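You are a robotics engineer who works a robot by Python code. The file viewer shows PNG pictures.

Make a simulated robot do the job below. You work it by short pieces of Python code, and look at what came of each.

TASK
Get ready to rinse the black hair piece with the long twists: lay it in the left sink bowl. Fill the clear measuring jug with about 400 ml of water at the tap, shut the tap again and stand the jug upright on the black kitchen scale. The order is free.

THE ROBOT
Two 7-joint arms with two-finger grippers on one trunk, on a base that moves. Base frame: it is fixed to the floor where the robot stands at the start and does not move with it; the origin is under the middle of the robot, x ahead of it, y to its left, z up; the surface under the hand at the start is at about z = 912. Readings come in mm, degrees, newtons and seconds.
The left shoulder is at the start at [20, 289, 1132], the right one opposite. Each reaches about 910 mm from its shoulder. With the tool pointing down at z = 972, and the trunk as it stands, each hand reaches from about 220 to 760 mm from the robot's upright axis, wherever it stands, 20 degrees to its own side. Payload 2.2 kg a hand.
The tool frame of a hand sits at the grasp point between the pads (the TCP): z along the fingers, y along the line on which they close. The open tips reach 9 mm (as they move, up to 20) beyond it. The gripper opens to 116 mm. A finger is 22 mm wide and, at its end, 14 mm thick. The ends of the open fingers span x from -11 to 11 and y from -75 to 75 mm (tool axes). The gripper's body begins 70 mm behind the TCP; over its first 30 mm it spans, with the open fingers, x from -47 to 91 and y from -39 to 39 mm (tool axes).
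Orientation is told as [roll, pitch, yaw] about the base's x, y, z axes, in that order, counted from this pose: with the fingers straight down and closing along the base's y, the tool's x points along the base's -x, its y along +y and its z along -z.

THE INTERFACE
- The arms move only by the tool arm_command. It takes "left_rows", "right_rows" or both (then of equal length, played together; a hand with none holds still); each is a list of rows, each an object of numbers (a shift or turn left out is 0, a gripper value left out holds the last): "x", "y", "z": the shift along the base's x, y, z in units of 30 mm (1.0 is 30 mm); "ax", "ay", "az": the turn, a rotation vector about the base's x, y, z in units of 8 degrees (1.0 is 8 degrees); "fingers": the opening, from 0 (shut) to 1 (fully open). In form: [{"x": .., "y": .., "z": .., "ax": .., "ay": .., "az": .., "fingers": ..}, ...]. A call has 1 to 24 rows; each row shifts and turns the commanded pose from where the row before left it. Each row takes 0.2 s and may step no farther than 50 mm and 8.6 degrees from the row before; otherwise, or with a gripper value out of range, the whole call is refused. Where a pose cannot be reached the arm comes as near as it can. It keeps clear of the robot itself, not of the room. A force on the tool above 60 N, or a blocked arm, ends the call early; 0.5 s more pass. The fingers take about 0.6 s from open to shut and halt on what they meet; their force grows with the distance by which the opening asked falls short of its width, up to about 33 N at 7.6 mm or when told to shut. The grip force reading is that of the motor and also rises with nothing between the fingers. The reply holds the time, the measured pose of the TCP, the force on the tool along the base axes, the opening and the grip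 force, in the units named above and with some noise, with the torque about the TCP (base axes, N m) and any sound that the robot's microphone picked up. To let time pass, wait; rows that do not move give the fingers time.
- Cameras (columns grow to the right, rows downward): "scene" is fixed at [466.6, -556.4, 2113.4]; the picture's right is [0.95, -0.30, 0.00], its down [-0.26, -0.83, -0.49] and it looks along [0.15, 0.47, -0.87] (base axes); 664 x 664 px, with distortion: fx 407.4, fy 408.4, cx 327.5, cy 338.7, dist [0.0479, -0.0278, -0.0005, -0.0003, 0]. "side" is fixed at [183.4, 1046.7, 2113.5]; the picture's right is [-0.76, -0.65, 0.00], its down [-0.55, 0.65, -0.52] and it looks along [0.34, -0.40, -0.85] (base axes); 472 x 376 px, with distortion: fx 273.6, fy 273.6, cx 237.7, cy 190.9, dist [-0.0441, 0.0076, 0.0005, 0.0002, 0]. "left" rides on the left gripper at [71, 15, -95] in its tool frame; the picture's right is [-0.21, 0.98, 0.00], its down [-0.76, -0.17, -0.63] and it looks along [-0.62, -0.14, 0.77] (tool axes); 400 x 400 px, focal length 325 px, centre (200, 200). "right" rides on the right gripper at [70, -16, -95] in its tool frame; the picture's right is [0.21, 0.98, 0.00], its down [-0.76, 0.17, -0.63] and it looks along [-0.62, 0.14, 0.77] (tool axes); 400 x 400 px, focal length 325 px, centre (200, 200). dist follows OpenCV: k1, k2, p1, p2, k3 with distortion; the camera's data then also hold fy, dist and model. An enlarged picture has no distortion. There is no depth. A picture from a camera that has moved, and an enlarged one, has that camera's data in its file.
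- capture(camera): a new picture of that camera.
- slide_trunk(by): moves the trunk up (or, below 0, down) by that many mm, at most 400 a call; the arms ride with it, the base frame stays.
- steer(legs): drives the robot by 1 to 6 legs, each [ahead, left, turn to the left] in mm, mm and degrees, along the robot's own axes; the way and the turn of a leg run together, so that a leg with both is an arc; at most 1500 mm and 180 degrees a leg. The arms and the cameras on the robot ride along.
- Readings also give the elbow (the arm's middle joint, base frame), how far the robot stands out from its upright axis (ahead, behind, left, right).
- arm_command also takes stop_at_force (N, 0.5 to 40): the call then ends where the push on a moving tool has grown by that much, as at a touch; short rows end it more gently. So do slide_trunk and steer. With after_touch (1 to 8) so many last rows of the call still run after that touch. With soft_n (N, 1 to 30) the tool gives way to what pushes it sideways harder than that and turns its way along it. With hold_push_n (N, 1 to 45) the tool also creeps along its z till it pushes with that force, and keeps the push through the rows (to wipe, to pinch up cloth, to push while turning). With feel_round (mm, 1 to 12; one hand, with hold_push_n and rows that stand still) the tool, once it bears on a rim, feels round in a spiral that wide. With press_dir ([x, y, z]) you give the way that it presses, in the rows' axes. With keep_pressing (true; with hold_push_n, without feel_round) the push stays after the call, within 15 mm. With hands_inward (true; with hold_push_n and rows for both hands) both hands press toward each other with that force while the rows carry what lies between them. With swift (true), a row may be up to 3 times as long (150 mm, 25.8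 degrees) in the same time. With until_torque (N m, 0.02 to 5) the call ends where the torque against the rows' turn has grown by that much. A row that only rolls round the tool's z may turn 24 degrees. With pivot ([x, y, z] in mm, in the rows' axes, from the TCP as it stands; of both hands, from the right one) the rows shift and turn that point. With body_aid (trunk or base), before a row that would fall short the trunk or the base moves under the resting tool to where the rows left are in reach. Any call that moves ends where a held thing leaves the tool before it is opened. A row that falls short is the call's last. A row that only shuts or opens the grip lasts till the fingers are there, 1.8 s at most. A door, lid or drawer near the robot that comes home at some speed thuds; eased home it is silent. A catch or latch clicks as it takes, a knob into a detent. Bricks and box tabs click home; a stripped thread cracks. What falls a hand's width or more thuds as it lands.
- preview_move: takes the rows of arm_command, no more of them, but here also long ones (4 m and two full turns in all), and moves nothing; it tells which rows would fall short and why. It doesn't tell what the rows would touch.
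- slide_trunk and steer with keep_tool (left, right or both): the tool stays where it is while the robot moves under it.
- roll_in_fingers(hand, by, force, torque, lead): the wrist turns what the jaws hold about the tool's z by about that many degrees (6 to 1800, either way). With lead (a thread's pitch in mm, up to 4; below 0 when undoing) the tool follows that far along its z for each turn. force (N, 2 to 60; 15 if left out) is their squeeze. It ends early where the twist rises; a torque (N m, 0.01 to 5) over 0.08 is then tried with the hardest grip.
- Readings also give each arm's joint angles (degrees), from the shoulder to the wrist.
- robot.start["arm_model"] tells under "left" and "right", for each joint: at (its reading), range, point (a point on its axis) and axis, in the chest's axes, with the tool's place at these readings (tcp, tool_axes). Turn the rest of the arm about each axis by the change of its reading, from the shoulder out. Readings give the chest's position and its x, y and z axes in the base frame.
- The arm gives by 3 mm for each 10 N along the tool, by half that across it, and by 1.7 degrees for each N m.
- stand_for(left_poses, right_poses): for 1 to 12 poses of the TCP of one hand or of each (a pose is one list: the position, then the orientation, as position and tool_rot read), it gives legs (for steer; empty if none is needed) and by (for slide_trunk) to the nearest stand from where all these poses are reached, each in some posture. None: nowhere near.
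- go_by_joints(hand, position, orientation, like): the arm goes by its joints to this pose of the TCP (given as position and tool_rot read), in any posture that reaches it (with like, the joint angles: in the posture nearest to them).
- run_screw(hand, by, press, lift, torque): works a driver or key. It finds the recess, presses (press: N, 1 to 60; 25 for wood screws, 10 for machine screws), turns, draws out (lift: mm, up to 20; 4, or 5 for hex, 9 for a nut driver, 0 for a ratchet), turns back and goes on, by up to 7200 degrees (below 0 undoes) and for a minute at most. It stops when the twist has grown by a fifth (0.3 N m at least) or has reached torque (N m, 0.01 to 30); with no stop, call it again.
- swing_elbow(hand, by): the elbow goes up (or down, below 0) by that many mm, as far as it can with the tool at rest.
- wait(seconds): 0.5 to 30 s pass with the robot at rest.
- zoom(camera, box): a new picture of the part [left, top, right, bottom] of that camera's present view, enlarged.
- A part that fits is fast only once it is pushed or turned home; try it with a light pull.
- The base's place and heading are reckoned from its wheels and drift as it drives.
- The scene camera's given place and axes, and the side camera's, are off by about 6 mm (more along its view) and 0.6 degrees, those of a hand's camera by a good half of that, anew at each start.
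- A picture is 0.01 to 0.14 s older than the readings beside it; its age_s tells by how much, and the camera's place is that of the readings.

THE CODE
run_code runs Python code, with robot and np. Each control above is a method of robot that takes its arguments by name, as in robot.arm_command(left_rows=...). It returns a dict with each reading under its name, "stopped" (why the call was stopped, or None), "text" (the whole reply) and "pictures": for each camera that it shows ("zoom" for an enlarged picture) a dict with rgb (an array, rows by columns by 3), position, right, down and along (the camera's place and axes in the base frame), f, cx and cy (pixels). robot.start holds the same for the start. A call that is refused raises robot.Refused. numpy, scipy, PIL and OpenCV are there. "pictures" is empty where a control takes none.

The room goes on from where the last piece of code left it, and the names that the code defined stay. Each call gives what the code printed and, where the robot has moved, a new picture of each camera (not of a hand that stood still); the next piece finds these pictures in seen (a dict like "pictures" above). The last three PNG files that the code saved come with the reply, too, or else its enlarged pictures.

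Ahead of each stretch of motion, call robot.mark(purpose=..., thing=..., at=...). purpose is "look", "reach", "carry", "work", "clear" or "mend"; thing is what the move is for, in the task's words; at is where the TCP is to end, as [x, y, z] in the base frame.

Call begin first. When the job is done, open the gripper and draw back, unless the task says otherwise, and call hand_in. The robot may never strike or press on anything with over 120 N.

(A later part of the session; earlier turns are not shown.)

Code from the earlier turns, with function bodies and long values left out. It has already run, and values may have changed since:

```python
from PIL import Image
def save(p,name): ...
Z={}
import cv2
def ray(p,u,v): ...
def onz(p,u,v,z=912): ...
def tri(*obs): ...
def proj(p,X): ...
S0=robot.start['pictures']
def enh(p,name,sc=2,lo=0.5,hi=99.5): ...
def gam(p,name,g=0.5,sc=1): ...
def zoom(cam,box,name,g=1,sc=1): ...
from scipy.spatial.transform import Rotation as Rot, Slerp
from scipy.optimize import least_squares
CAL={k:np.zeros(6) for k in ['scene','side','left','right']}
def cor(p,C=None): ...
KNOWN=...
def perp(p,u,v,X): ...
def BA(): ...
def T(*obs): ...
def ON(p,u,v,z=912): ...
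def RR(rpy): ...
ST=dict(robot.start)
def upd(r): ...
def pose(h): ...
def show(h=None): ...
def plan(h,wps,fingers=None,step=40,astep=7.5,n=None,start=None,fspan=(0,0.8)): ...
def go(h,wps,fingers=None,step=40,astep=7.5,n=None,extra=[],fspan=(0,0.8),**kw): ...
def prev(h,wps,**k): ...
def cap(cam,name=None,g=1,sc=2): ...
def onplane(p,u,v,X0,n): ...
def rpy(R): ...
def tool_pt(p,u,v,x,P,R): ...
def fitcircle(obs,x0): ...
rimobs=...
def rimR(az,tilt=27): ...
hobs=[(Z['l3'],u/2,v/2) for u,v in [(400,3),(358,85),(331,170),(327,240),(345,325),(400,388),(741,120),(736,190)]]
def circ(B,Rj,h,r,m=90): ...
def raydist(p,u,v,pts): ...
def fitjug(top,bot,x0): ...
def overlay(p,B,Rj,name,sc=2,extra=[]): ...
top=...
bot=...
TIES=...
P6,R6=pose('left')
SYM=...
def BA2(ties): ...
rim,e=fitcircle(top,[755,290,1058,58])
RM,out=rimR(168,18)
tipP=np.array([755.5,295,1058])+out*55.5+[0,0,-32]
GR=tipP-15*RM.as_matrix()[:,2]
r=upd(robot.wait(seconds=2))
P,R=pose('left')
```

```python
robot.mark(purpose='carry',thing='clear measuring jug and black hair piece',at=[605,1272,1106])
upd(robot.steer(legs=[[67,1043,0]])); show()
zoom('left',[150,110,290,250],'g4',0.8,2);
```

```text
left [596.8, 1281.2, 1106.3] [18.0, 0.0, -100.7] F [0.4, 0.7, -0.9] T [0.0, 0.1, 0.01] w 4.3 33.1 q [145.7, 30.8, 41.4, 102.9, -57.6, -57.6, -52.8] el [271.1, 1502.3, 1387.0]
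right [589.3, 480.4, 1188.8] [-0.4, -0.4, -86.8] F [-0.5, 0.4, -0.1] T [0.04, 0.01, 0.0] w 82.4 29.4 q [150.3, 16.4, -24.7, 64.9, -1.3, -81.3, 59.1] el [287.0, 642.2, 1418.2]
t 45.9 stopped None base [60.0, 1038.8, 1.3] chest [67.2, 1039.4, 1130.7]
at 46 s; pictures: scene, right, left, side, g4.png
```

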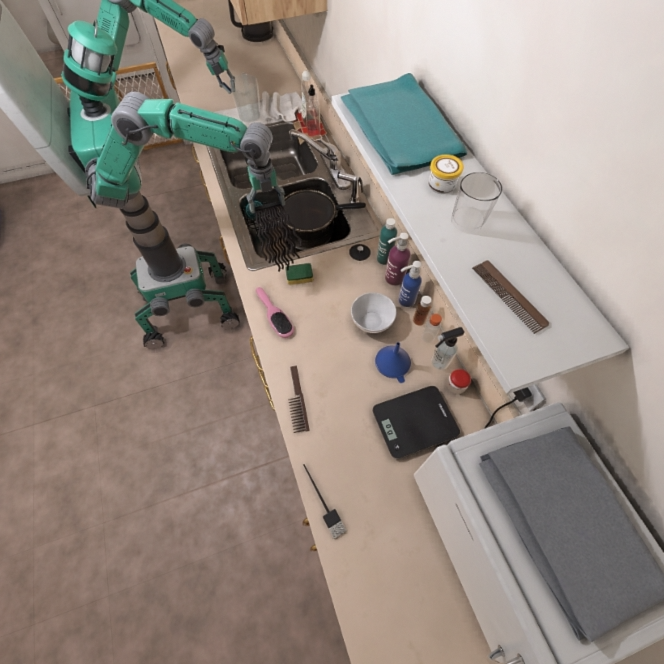

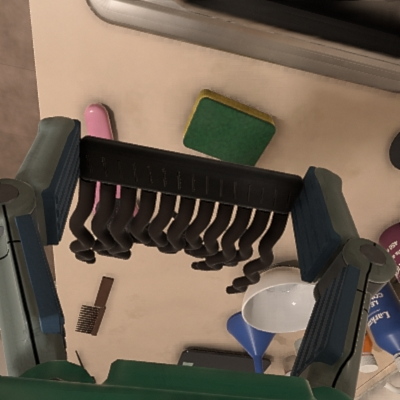

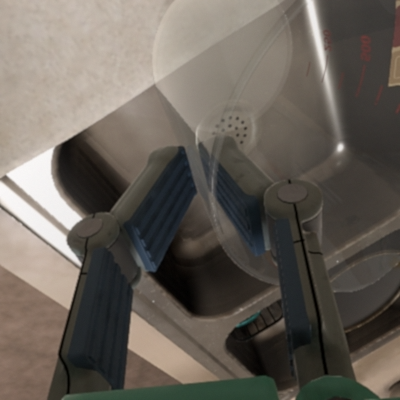

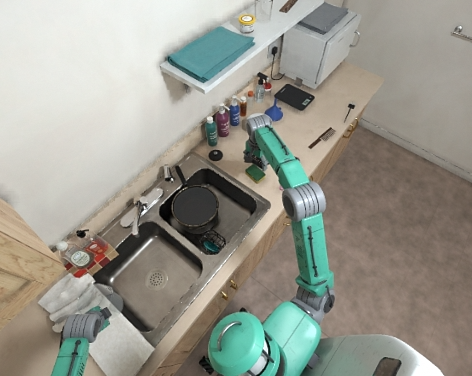

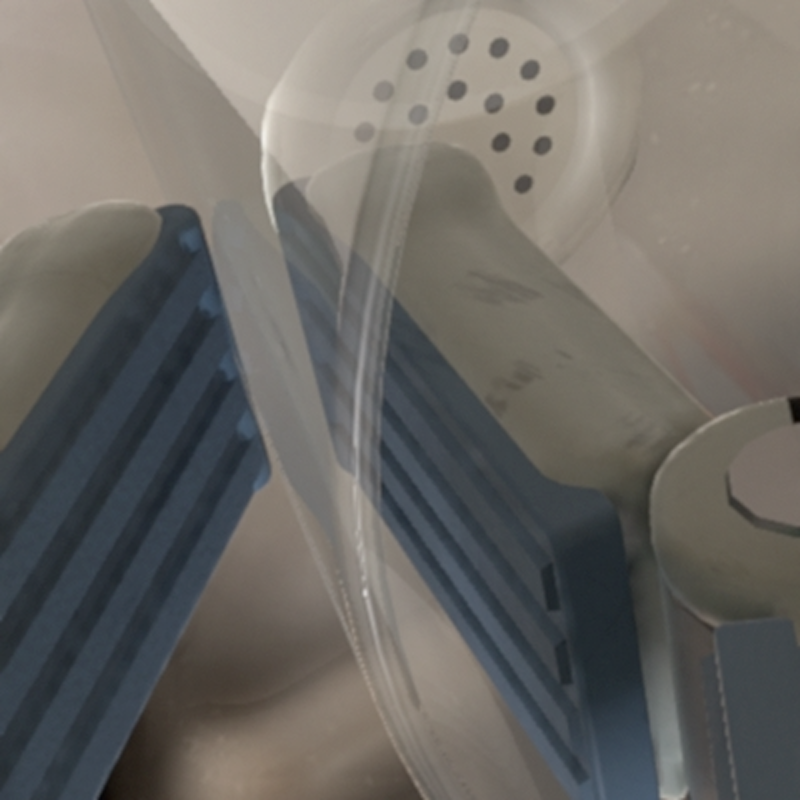

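```python
cap('right','r5',0.7)
dr=T((Z['sink'],268,300),(Z['s_bowl'],278,181))[0]
print('drain world',dr,'odom',ON(Z['g4'],456/2,135/2,dr[2]))
sp=T(*TIES[12])[0]; print('sponge',sp,ON(Z['r5'],229,131,sp[2]))
fn=T(*TIES[2])[0]; print('funnel',fn,proj(cor(Z['r5']),fn)*2)
zoom('scene',[225,165,335,275],'c9',0.7)
zoom('side',[230,120,290,190],'s9',0.7,2)
for uv in [(125,172),(240,45),(290,60),(385,152),(268,300),(235,298),(330,232),(180,115)]: print(ON(Z['s_bowl'],*uv,914))
```

```text
drain world [ 680.9 1071.   770.8] odom [ 681.3 1091.7  770.8]
sponge [640.  370.7 943.3] [649.2 387.7 943.3]
funnel [ 838.1  -57.6 1038. ] [502.4 777.6]
[ 860.5 1246.7  914. ]
[904.1 936.  914. ]
[797.7 889.9 914. ]
[512.7 898.  914. ]
[ 487.  1211.1  914. ]
[ 532.5 1246.1  914. ]
[ 486.7 1066.4  914. ]
[ 873.8 1111.1  914. ]
at 47 s; pictures: r5.png, c9.png, s9.png
```

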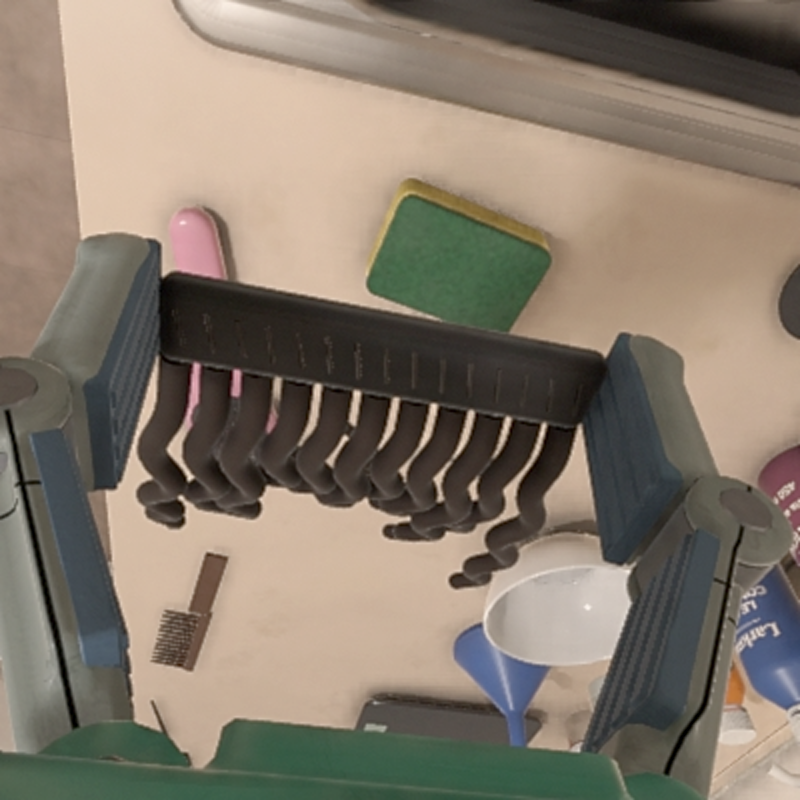

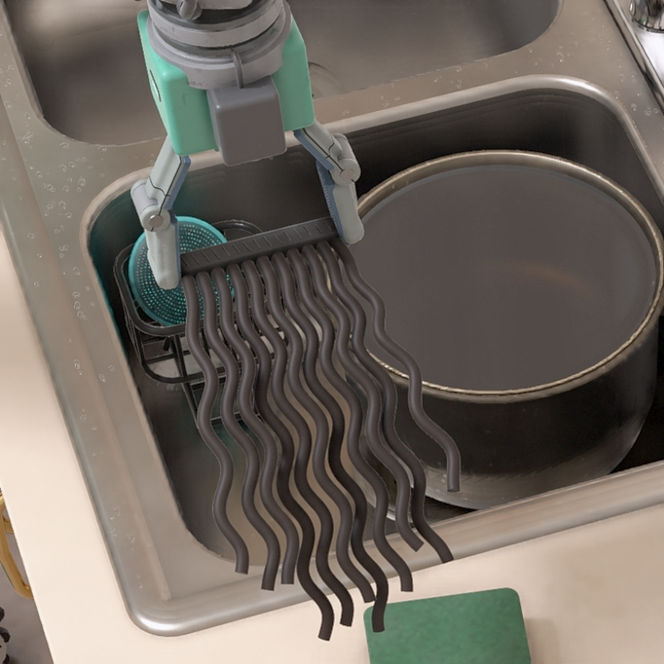

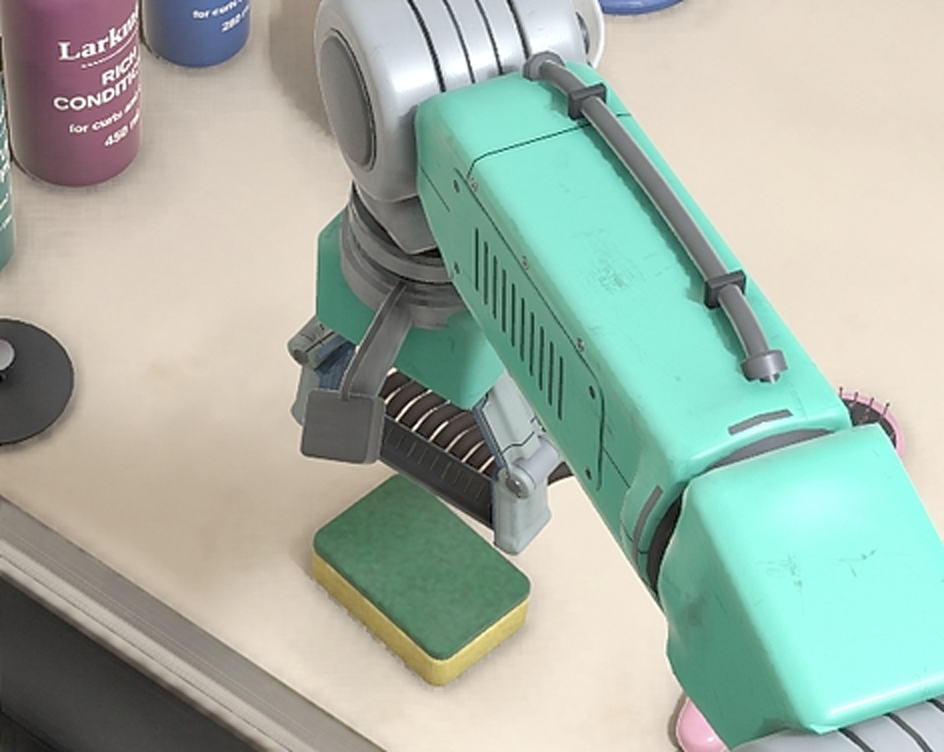

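```python
robot.mark(purpose='carry',thing='black hair piece with the long twists',at=[612,1042,794])
w1=[([582,860,1178],[0,0,0]),([592,1020,1135],[0,0,22]),([630,1060,1020],[0,0,25])]
rows=plan('right',w1,step=42)
pv=robot.preview_move(right_rows=plan('right',w1+[([660,1065,940],None),([612,1042,790],None)],step=48)[:24])['text']; print(pv)
assert 'every row' in pv
upd(robot.arm_command(right_rows=rows)); show('right')
cap('right','r6',0.7)
zoom('side',[90,190,230,340],'s10',0.8,2);
```

```text
every row is in reach
right [630.2, 1060.6, 1019.5] [0.2, 0.0, 24.8] F [-0.3, -0.5, -1.6] T [-0.04, 0.06, -0.02] w 82.4 29.2 q [130.4, -14.2, 31.2, 64.9, -16.1, -66.3, 13.9] el [371.2, 862.4, 1335.8]
t 52.0 stopped None base [60.0, 1039.0, 1.3] chest [67.8, 1043.1, 1131.9]
at 53 s; pictures: scene, right, side, r6.png, s10.png
```

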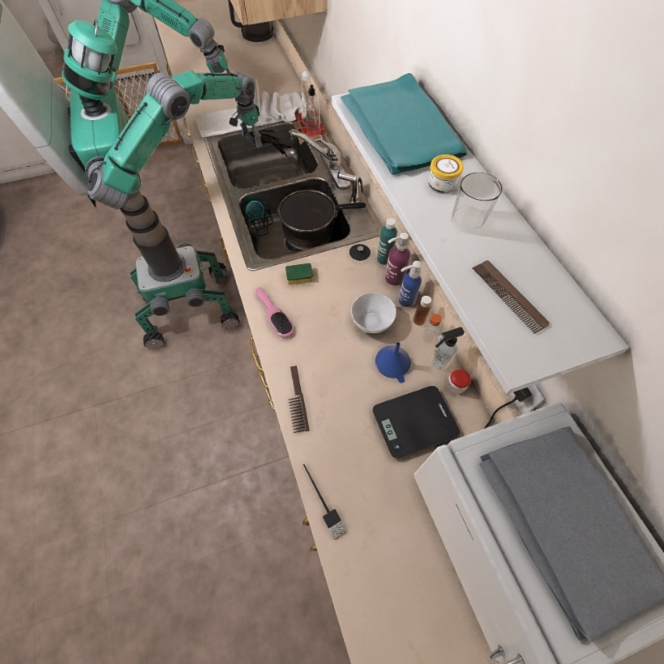

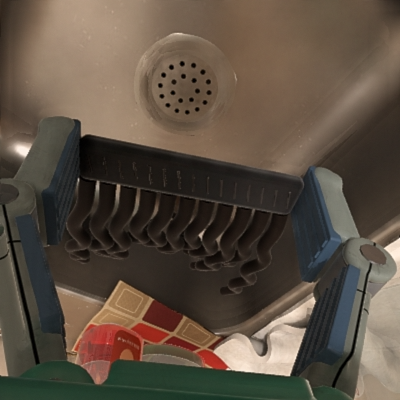

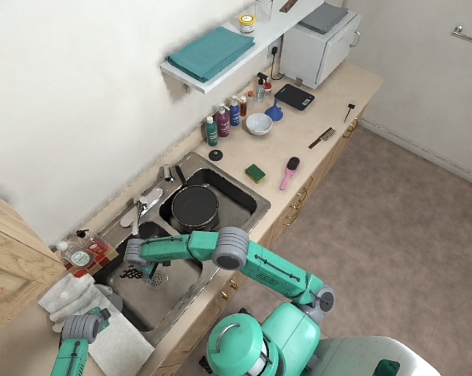

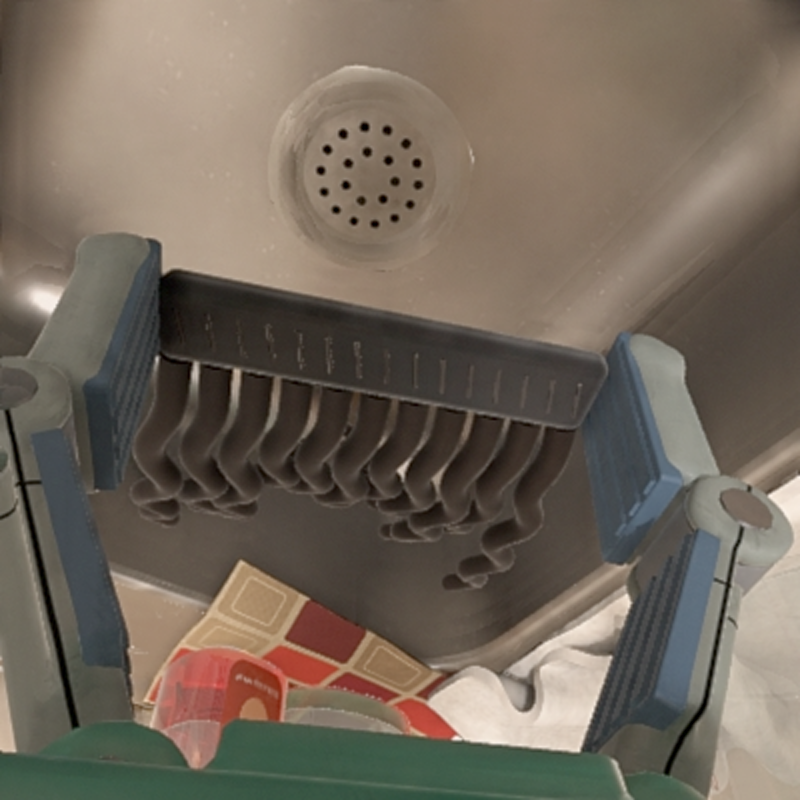

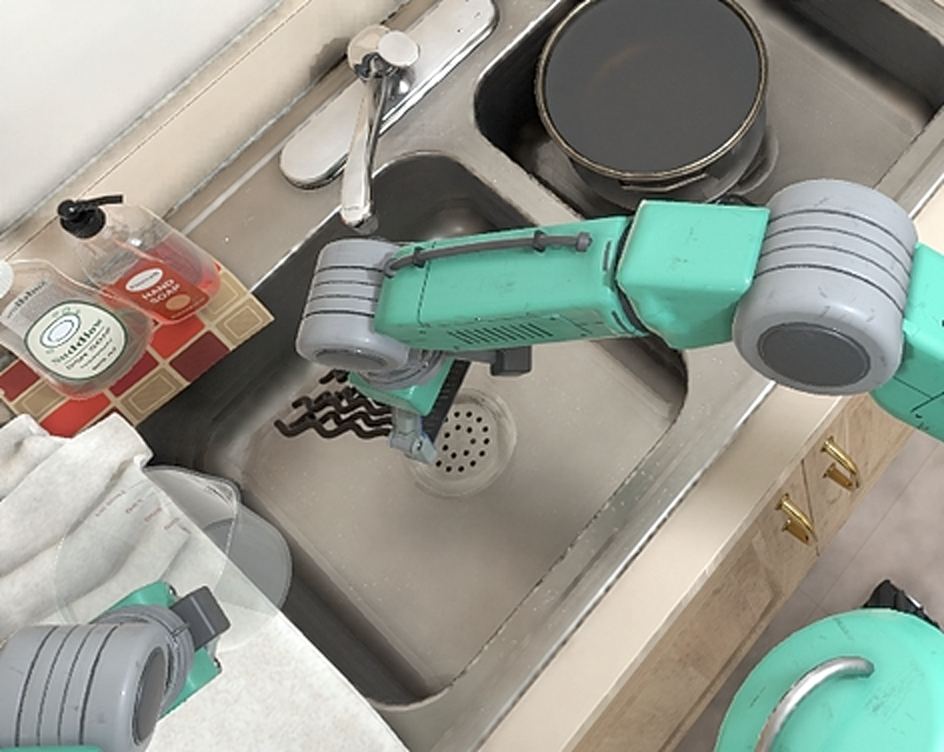

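```python
d,e=T((Z['g4'],456/2,135/2),(Z['r6'],370/2,176/2)); print('drain odom',d,e)
robot.mark(purpose='carry',thing='black hair piece with the long twists',at=[605,1045,794])
go('right',[([648,1066,935],None),([618,1051,855],None),([605,1045,810],None)],step=26)
if ST['stopped'] is None:
    go('right',[([605,1045,780],None)],step=10,stop_at_force=3)
cap('right','r7',0.7)
zoom('side',[90,190,230,340],'s11',0.8,2);
zoom('scene',[205,95,325,215],'c11',0.7);
```

```text
drain odom [ 683.3 1086.6  762.5] [0.3, 0.3]
right [605.5, 1044.2, 809.8] [0.1, 0.0, 24.8] F [-0.1, 0.2, 0.4] T [-0.02, 0.06, -0.03] w 82.4 29.2 q [113.8, -16.1, 25.4, 73.6, -25.0, -42.9, 20.2] el [412.9, 873.4, 1247.9]
t 55.4 stopped None base [60.0, 1039.0, 1.3] chest [68.1, 1043.8, 1131.8]
right [604.4, 1047.0, 778.5] [0.2, 0.0, 24.8] F [0.3, -0.1, -1.3] T [-0.01, 0.05, -0.03] w 82.4 29.4 q [109.1, -15.3, 26.7, 71.5, -30.7, -42.3, 23.4] el [423.5, 869.8, 1221.1]
t 57.0 stopped None base [60.0, 1039.0, 1.3] chest [68.1, 1043.7, 1132.1]
at 57 s; pictures: scene, right, side, r7.png, s11.png, c11.png
```

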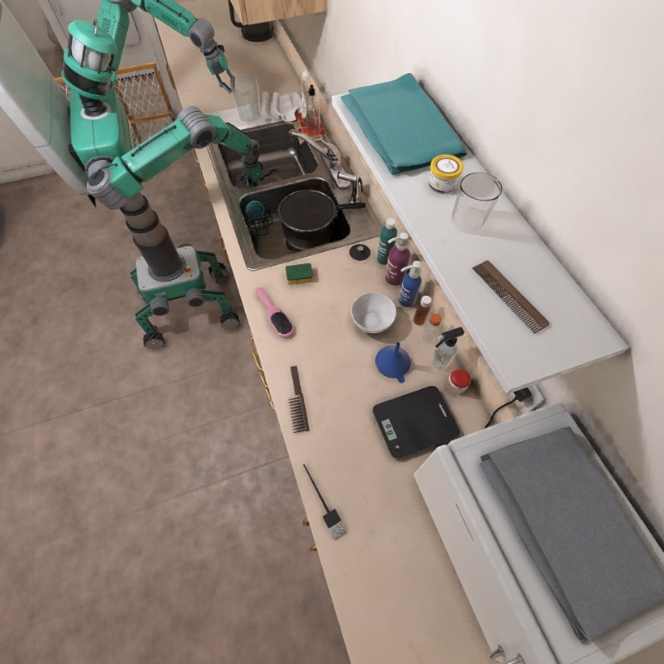

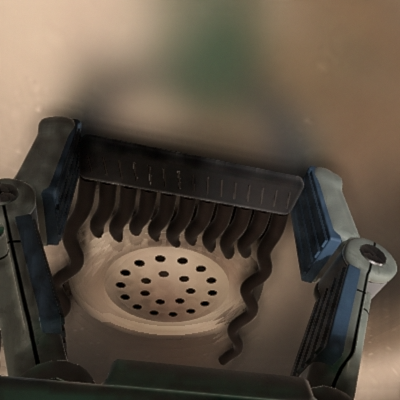

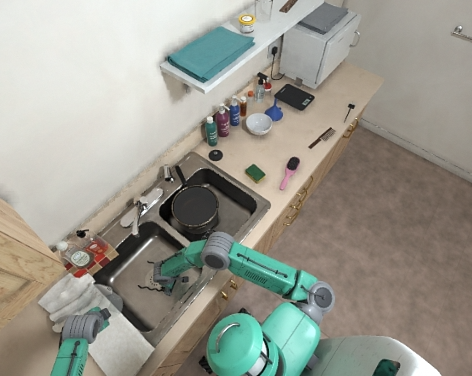

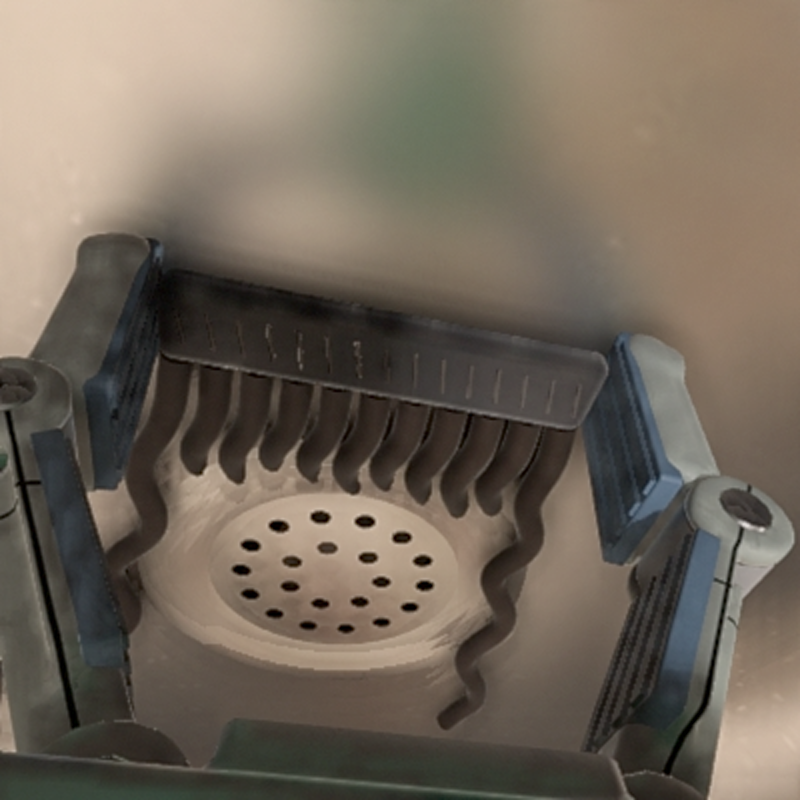

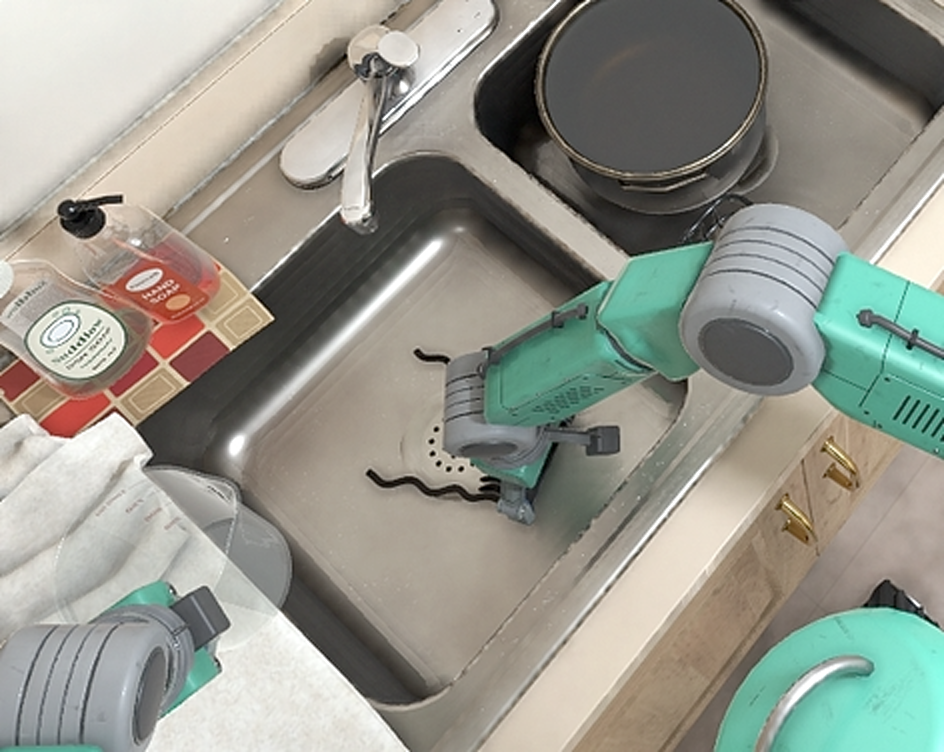

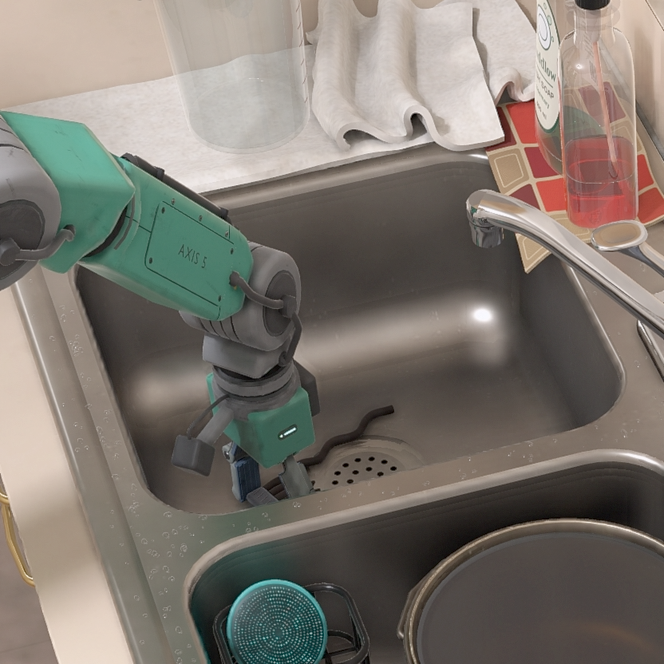

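```python
def O(p):
    # fixed-camera picture expressed in the present odometry frame
    q=cor(p); Rz=Rot.from_euler('z',ODO[2],degrees=True); c=np.array([680,1070,0.])
    q['position']=Rz.apply(q['position']-c)+c+[ODO[0],ODO[1],0]
    for k in('right','down','along'): q[k]=Rz.apply(q[k])
    return q
ODO=[1.5,17,0.7]
def C(p): return O(p) if p['cam'] in('scene','side') else cor(p)
def TO(*obs): return tri(*[(C(p),u,v) for p,u,v in obs])
print('drain',TO((Z['g4'],228,67.5),(Z['r6'],185,88),(Z['r7'],335/2,578/2)))
print('outer tip hanging',TO((Z['c9'],453,488),(Z['r5'],455/2,582/2)),TO((Z['s10'],277/2,425/2),(Z['r6'],447/2,582/2)))
print('2nd',TO((Z['c9'],448,560),(Z['r5'],388/2,530/2)))
for uv in [(325,638),(378,630),(346,623)]:
    print([ (np.round(X-[589.3,480.4,1180]).tolist(),round(np.linalg.norm(X-[589.3,472,1180]))) for X in [onz(O(Z['c9']),*uv,z) for z in (990,1010,1030,1050)]])
print('outer tip lying',TO((Z['s11'],370/2,472/2),(Z['r7'],447/2,722/2),(Z['c11'],392,409)))
zoom('right',[50,170,290,380],'r8',0.7,2);
```

```text
drain (array([ 683.9, 1085.7,  760.4]), [0.6, 1.3, 1.0])
outer tip hanging (array([ 653.3,  338.1, 1125.4]), [0.5, 0.5]) (array([ 743.5, 1177.9,  948.8]), [1.9, 1.9])
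2nd (array([ 636.6,  319.5, 1090.5]), [7.8, 7.8])
[([-12.0, -110.0, -190.0], 216), ([-13.0, -126.0, -170.0], 207), ([-15.0, -142.0, -150.0], 202), ([-16.0, -159.0, -130.0], 199)]
[([19.0, -113.0, -190.0], 218), ([17.0, -129.0, -170.0], 209), ([15.0, -145.0, -150.0], 204), ([12.0, -162.0, -130.0], 201)]
[([2.0, -103.0, -190.0], 212), ([1.0, -119.0, -170.0], 203), ([-1.0, -135.0, -150.0], 197), ([-3.0, -152.0, -130.0], 194)]
outer tip lying (array([ 725.6, 1164.2,  765.5]), [1.4, 2.6, 1.8])
at 57 s; pictures: r8.png
```

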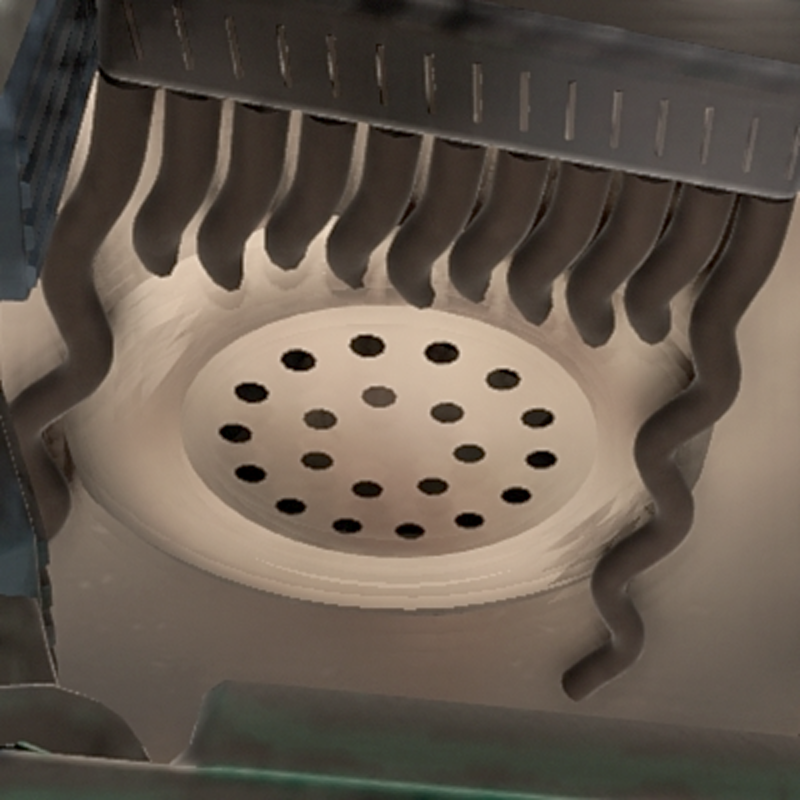

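```python
ims=[]
for k in ['r2','r5','r6','r7']:
    im=(255*(np.asarray(Z[k]['rgb'])/255.)**0.55).astype(np.uint8)[165:300,55:305]
    im=cv2.resize(im,None,fx=2.6,fy=2.6,interpolation=cv2.INTER_CUBIC)
    for x in range(0,650,50):
        for y in range(0,350,50): cv2.circle(im,(x,y),1,(255,255,0),-1)
    ims.append(im)
Image.fromarray(np.vstack([np.hstack(ims[:2]),np.hstack(ims[2:])])).save('cmp.png')
zoom('side',[130,245,190,305],'s12',0.8,2);
print(TO((Z['s11'],417/2,352/2),(Z['r7'],130/2,625/2)),onz(O(Z['s11']),417/2,352/2,765))
```

```text
(array([ 800.1, 1060.1,  726.7]), [0.0, 0.0]) [ 783.1 1060.   765. ]
at 57 s; pictures: cmp.png, s12.png
```

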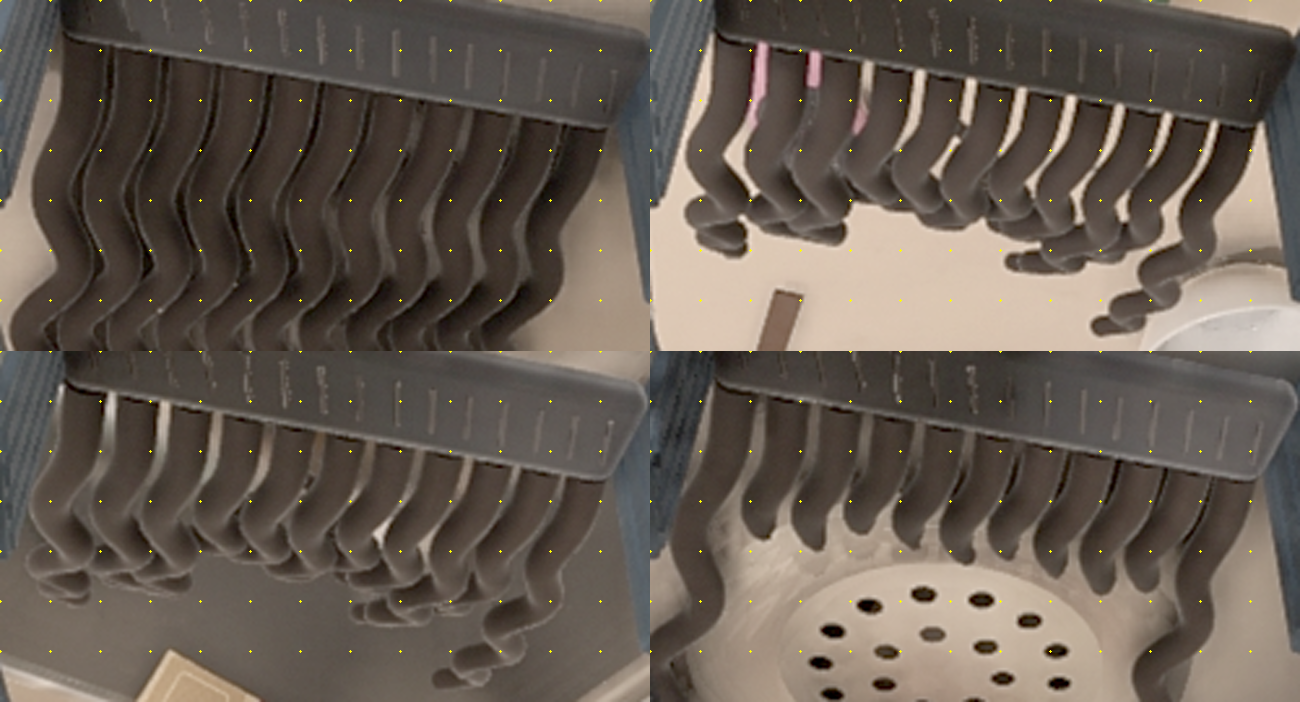

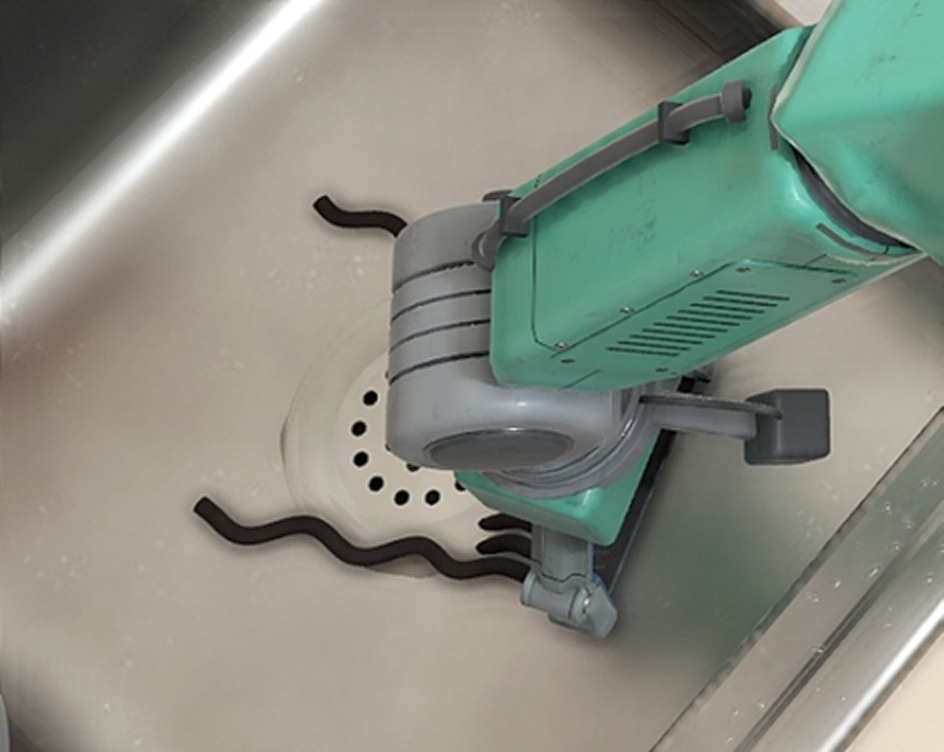

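```python
pl=seen['left'] if 'left' in seen else None
cap('left','l9',0.8)
robot.mark(purpose='mend',thing='black hair piece with the long twists',at=[583,1030,781])
w=[([608,1052,870],[0,0,28]),([605,1075,950],[0,0,45]),([588,1110,965],[0,0,87])]
pv=robot.preview_move(right_rows=plan('right',w+[([583,1030,781],None)],step=35))['text']; print(pv)
assert 'every row' in pv
go('right',w,step=22,astep=7)
cap('right','r9',0.7)
zoom('scene',[205,95,325,215],'c12',0.7);
```

```text
every row is in reach
right [588.4, 1107.8, 966.5] [0.1, -0.2, 86.9] F [-0.4, -0.1, -0.5] T [-0.03, 0.02, 0.01] w 82.4 28.8 q [121.5, -10.7, 48.4, 70.1, -39.3, -64.5, -29.3] el [398.2, 850.4, 1301.0]
t 60.8 stopped None base [60.0, 1039.0, 1.3] chest [67.9, 1043.4, 1129.9]
at 61 s; pictures: scene, right, side, l9.png, r9.png, c12.png
```

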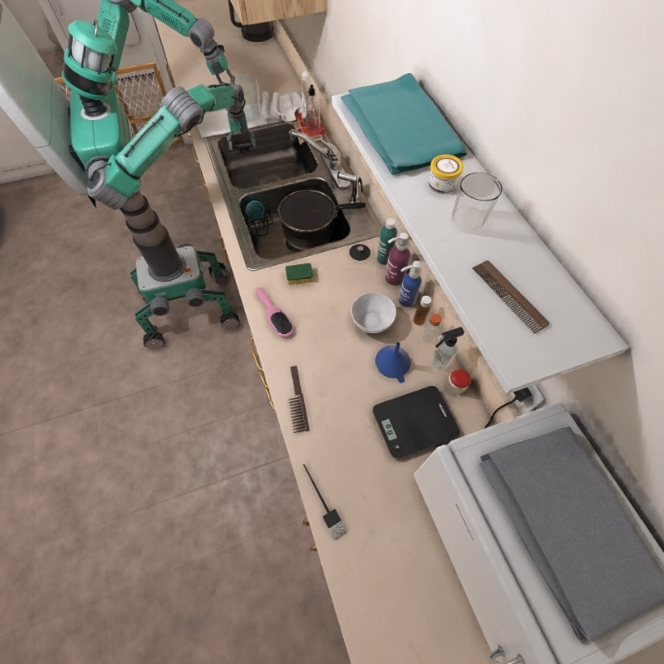

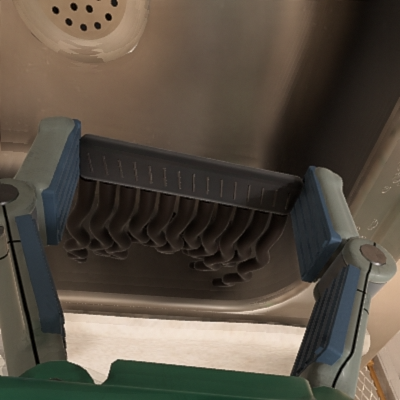

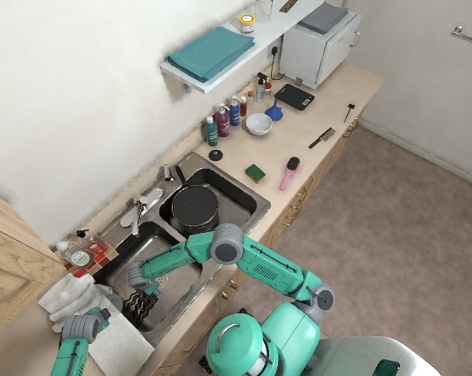

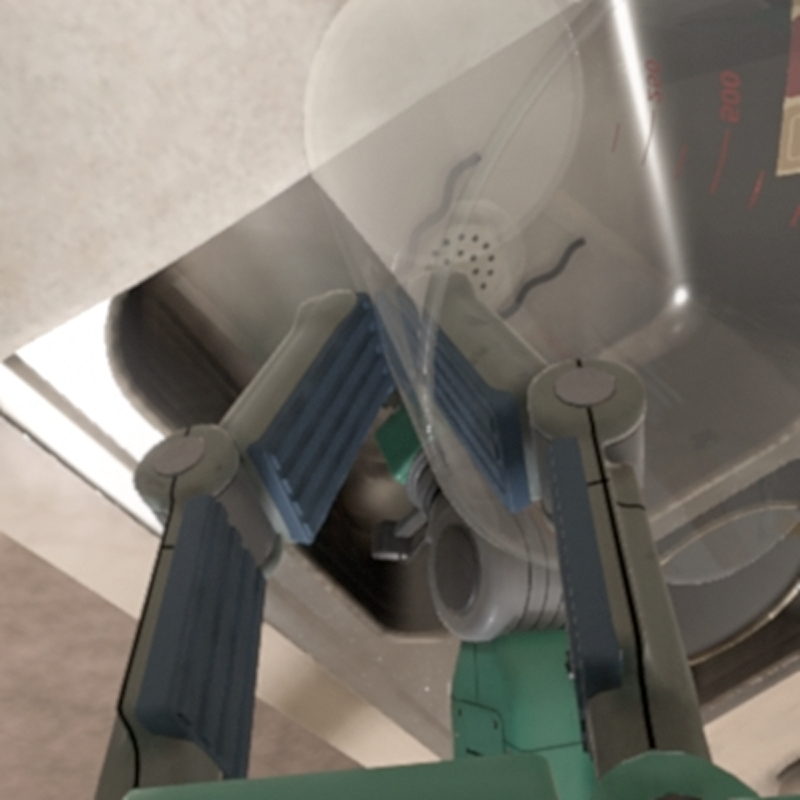

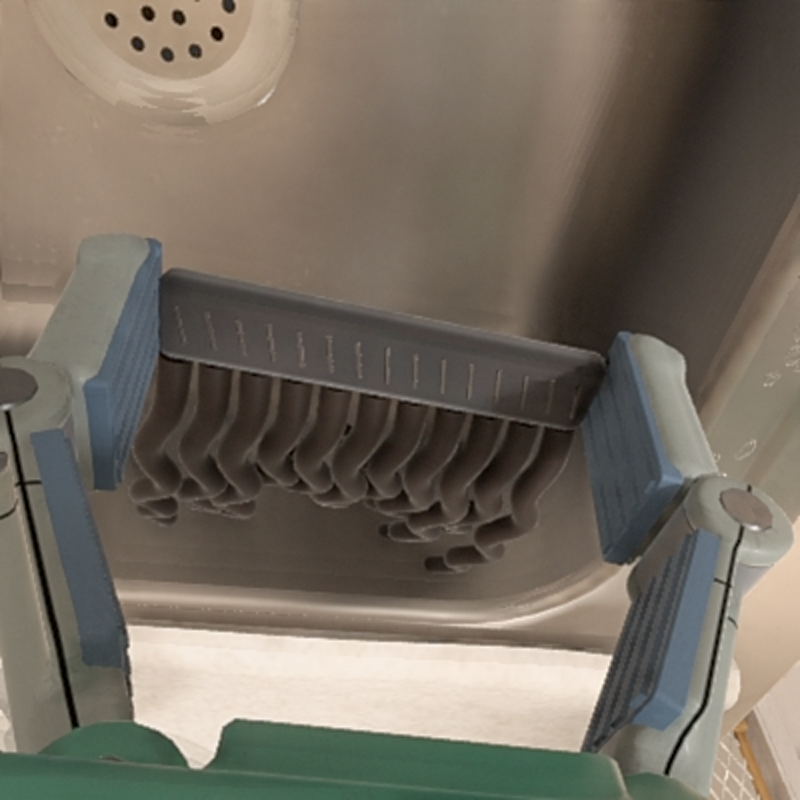

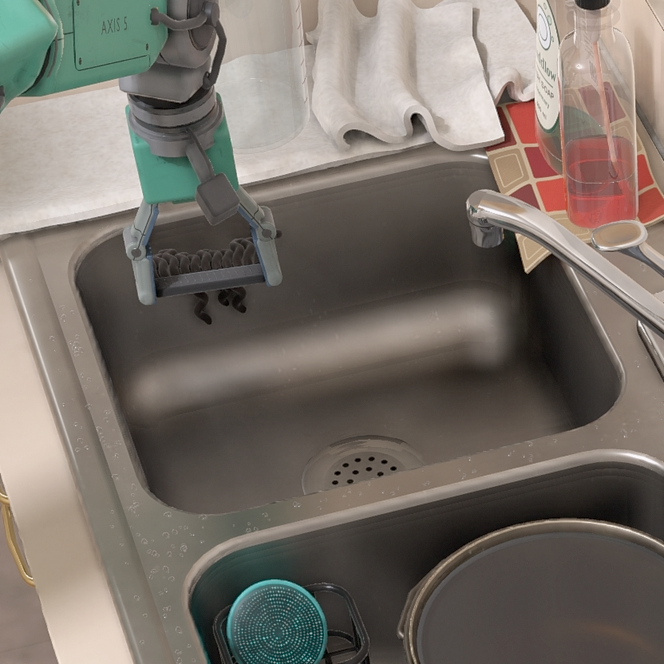

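```python
for uv in [(690,400),(795,195),(130,590),(470,612),(600,570)]: print('r9',ON(Z['r9'],uv[0]/2,uv[1]/2,912))
for uv in [(385,635),(450,637),(670,505),(800,440),(310,555),(130,400)]: print('l9',ON(Z['l9'],uv[0]/2,uv[1]/2,912))
for uv in [(78,300),(150,490),(220,513),(400,473),(580,428)]: print('c12',onz(O(Z['c12']),*uv,912))
print('drain edge',ON(Z['r9'],297/2,20/2,761))
zoom('side',[105,255,185,335],'s13',0.7,2);
```

```text
r9 [ 492.  1145.1  912. ]
r9 [ 495.2 1082.6  912. ]
r9 [ 664.1 1269.4  912. ]
r9 [ 530.7 1263.3  912. ]
r9 [ 488.8 1228.3  912. ]
l9 [500.2 932.  912. ]
l9 [538.9 887.3 912. ]
l9 [739.5 900.7 912. ]
l9 [854.3 892.7 912. ]
l9 [ 498.1 1047.6  912. ]
l9 [ 482.3 1205.   912. ]
c12 [ 483.5 1184.8  912. ]
c12 [500.4 943.7 912. ]
c12 [547.1 903.  912. ]
c12 [688.8 907.1 912. ]
c12 [835.6 916.9 912. ]
drain edge [ 628.9 1092.7  761. ]
at 61 s; pictures: s13.png
```

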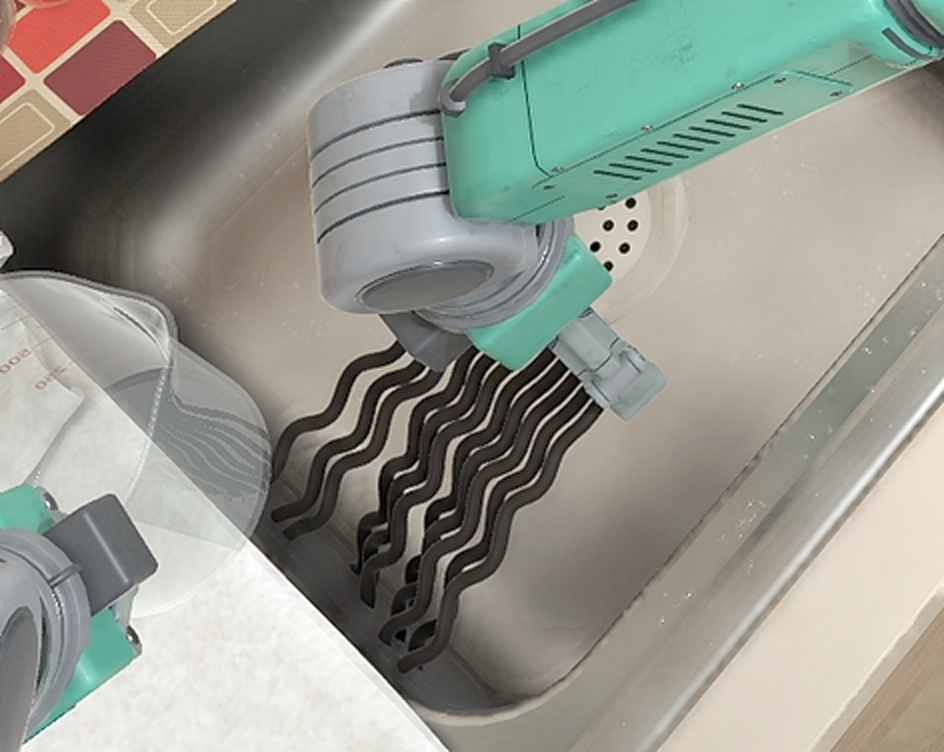

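```python
robot.mark(purpose='carry',thing='black hair piece with the long twists',at=[584,1020,780])
go('right',[([585,1088,908],[0,0,90]),([584,1056,872],None),([584,1033,828],None),([584,1021,795],None)],step=13)
cap('right','r10',0.7)
zoom('side',[105,245,195,335],'s14',0.7,2);
```

```text
right [582.2, 1021.0, 794.8] [0.1, 0.3, 89.9] F [0.2, 0.0, -0.7] T [-0.01, 0.0, 0.01] w 82.4 29.2 q [110.3, -6.1, 36.0, 81.3, -48.9, -44.1, -29.8] el [435.6, 817.9, 1234.5]
t 64.8 stopped None base [60.0, 1039.0, 1.3] chest [67.9, 1043.8, 1131.5]
at 65 s; pictures: scene, right, side, r10.png, s14.png
```

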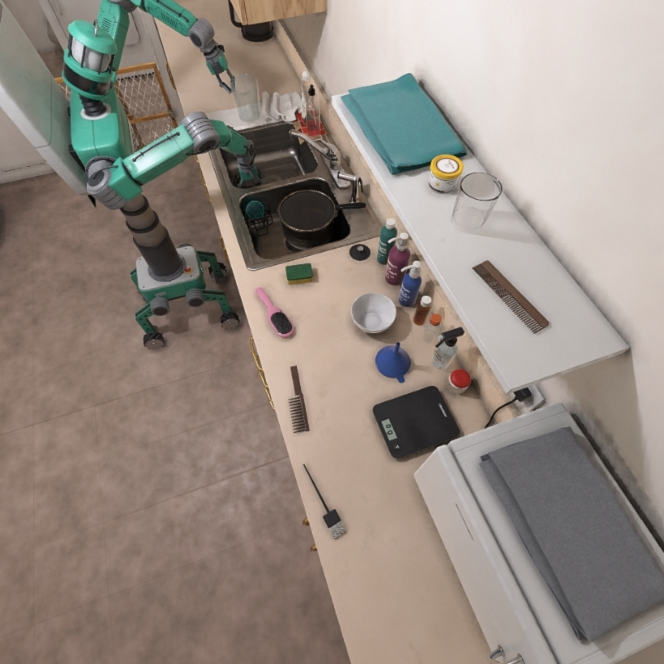

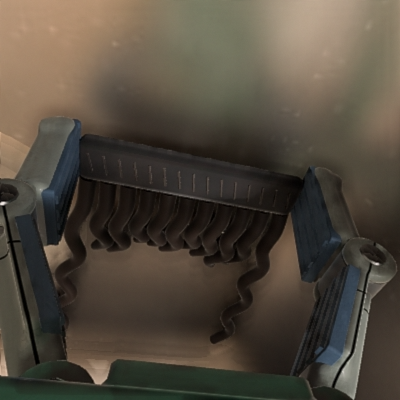

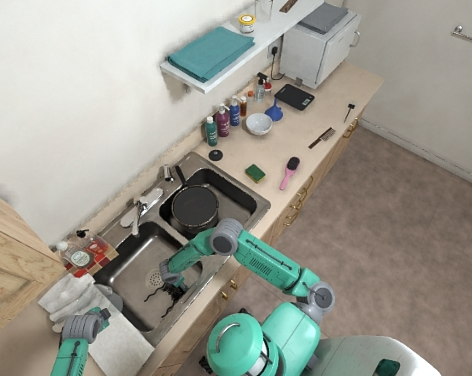

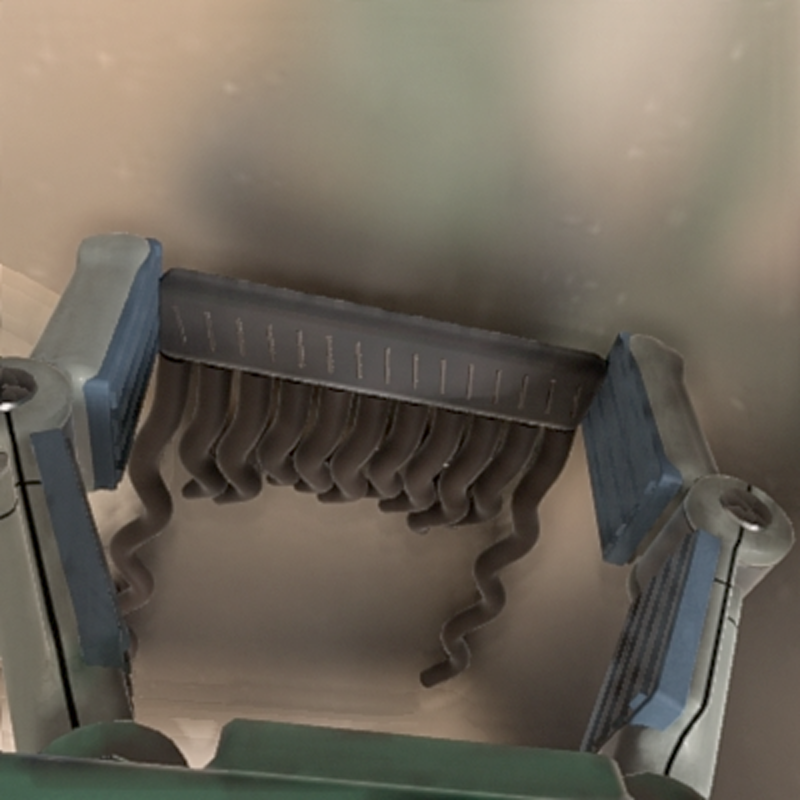

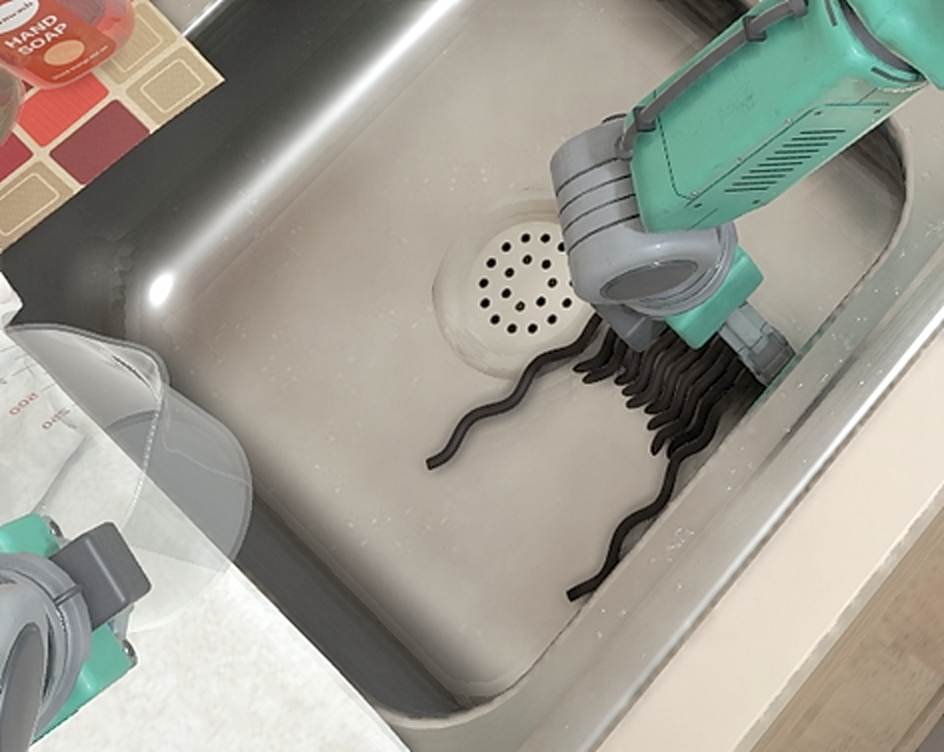

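```python
robot.mark(purpose='carry',thing='black hair piece with the long twists',at=[586,1021,777])
go('right',[([586,1021,776],None)],step=10,stop_at_force=3)
robot.mark(purpose='clear',thing='black hair piece with the long twists',at=[590,1022,960])
upd(robot.arm_command(right_rows=[dict(fingers=0.86)])); show('right')
cap('right','r11',0.7)
def levR(down,yaw=0):
    t=np.radians(down); z=np.array([np.cos(t),0,-np.sin(t)]); x=np.array([0,-1.,0])
    return Rot.from_euler('z',yaw,degrees=True)*Rot.from_matrix(np.array([x,np.cross(z,x),z]).T)
print(rpy(levR(15,2)))
wl=[([590,1022,880],None),([620,1000,1000],rpy(levR(70,1))),([700,920,1090],rpy(levR(35,2))),([790,896,1104],rpy(levR(15,2)))]
prev('right',wl,step=38)
```

```text
right [585.9, 1021.3, 777.0] [0.2, 0.3, 89.9] F [0.1, -0.9, -0.2] T [0.01, 0.04, 0.01] w 82.4 29.6 q [107.9, -6.8, 35.1, 78.9, -49.1, -43.6, -30.5] el [435.7, 818.5, 1218.8]
t 66.5 stopped stopped in row 4 (right hand): the force on the tool changed by as much as was asked; the commanded pose now lies on the row's line, as far along as the tool got base [60.0, 1039.0, 1.3] chest [67.9, 1043.8, 1131.5]
right [587.7, 1022.4, 778.4] [0.0, 0.2, 89.9] F [1.9, 1.0, 2.7] T [-0.03, 0.12, -0.03] w 98.5 0.0 q [108.0, -6.7, 35.1, 79.1, -49.2, -43.2, -30.4] el [435.6, 822.1, 1219.9]
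t 67.5 stopped None base [60.0, 1039.0, 1.3] chest [68.0, 1044.0, 1131.5]
[-75.   0.  92.]
16 every row is in reach
at 68 s; pictures: scene, right, side, r11.png
```

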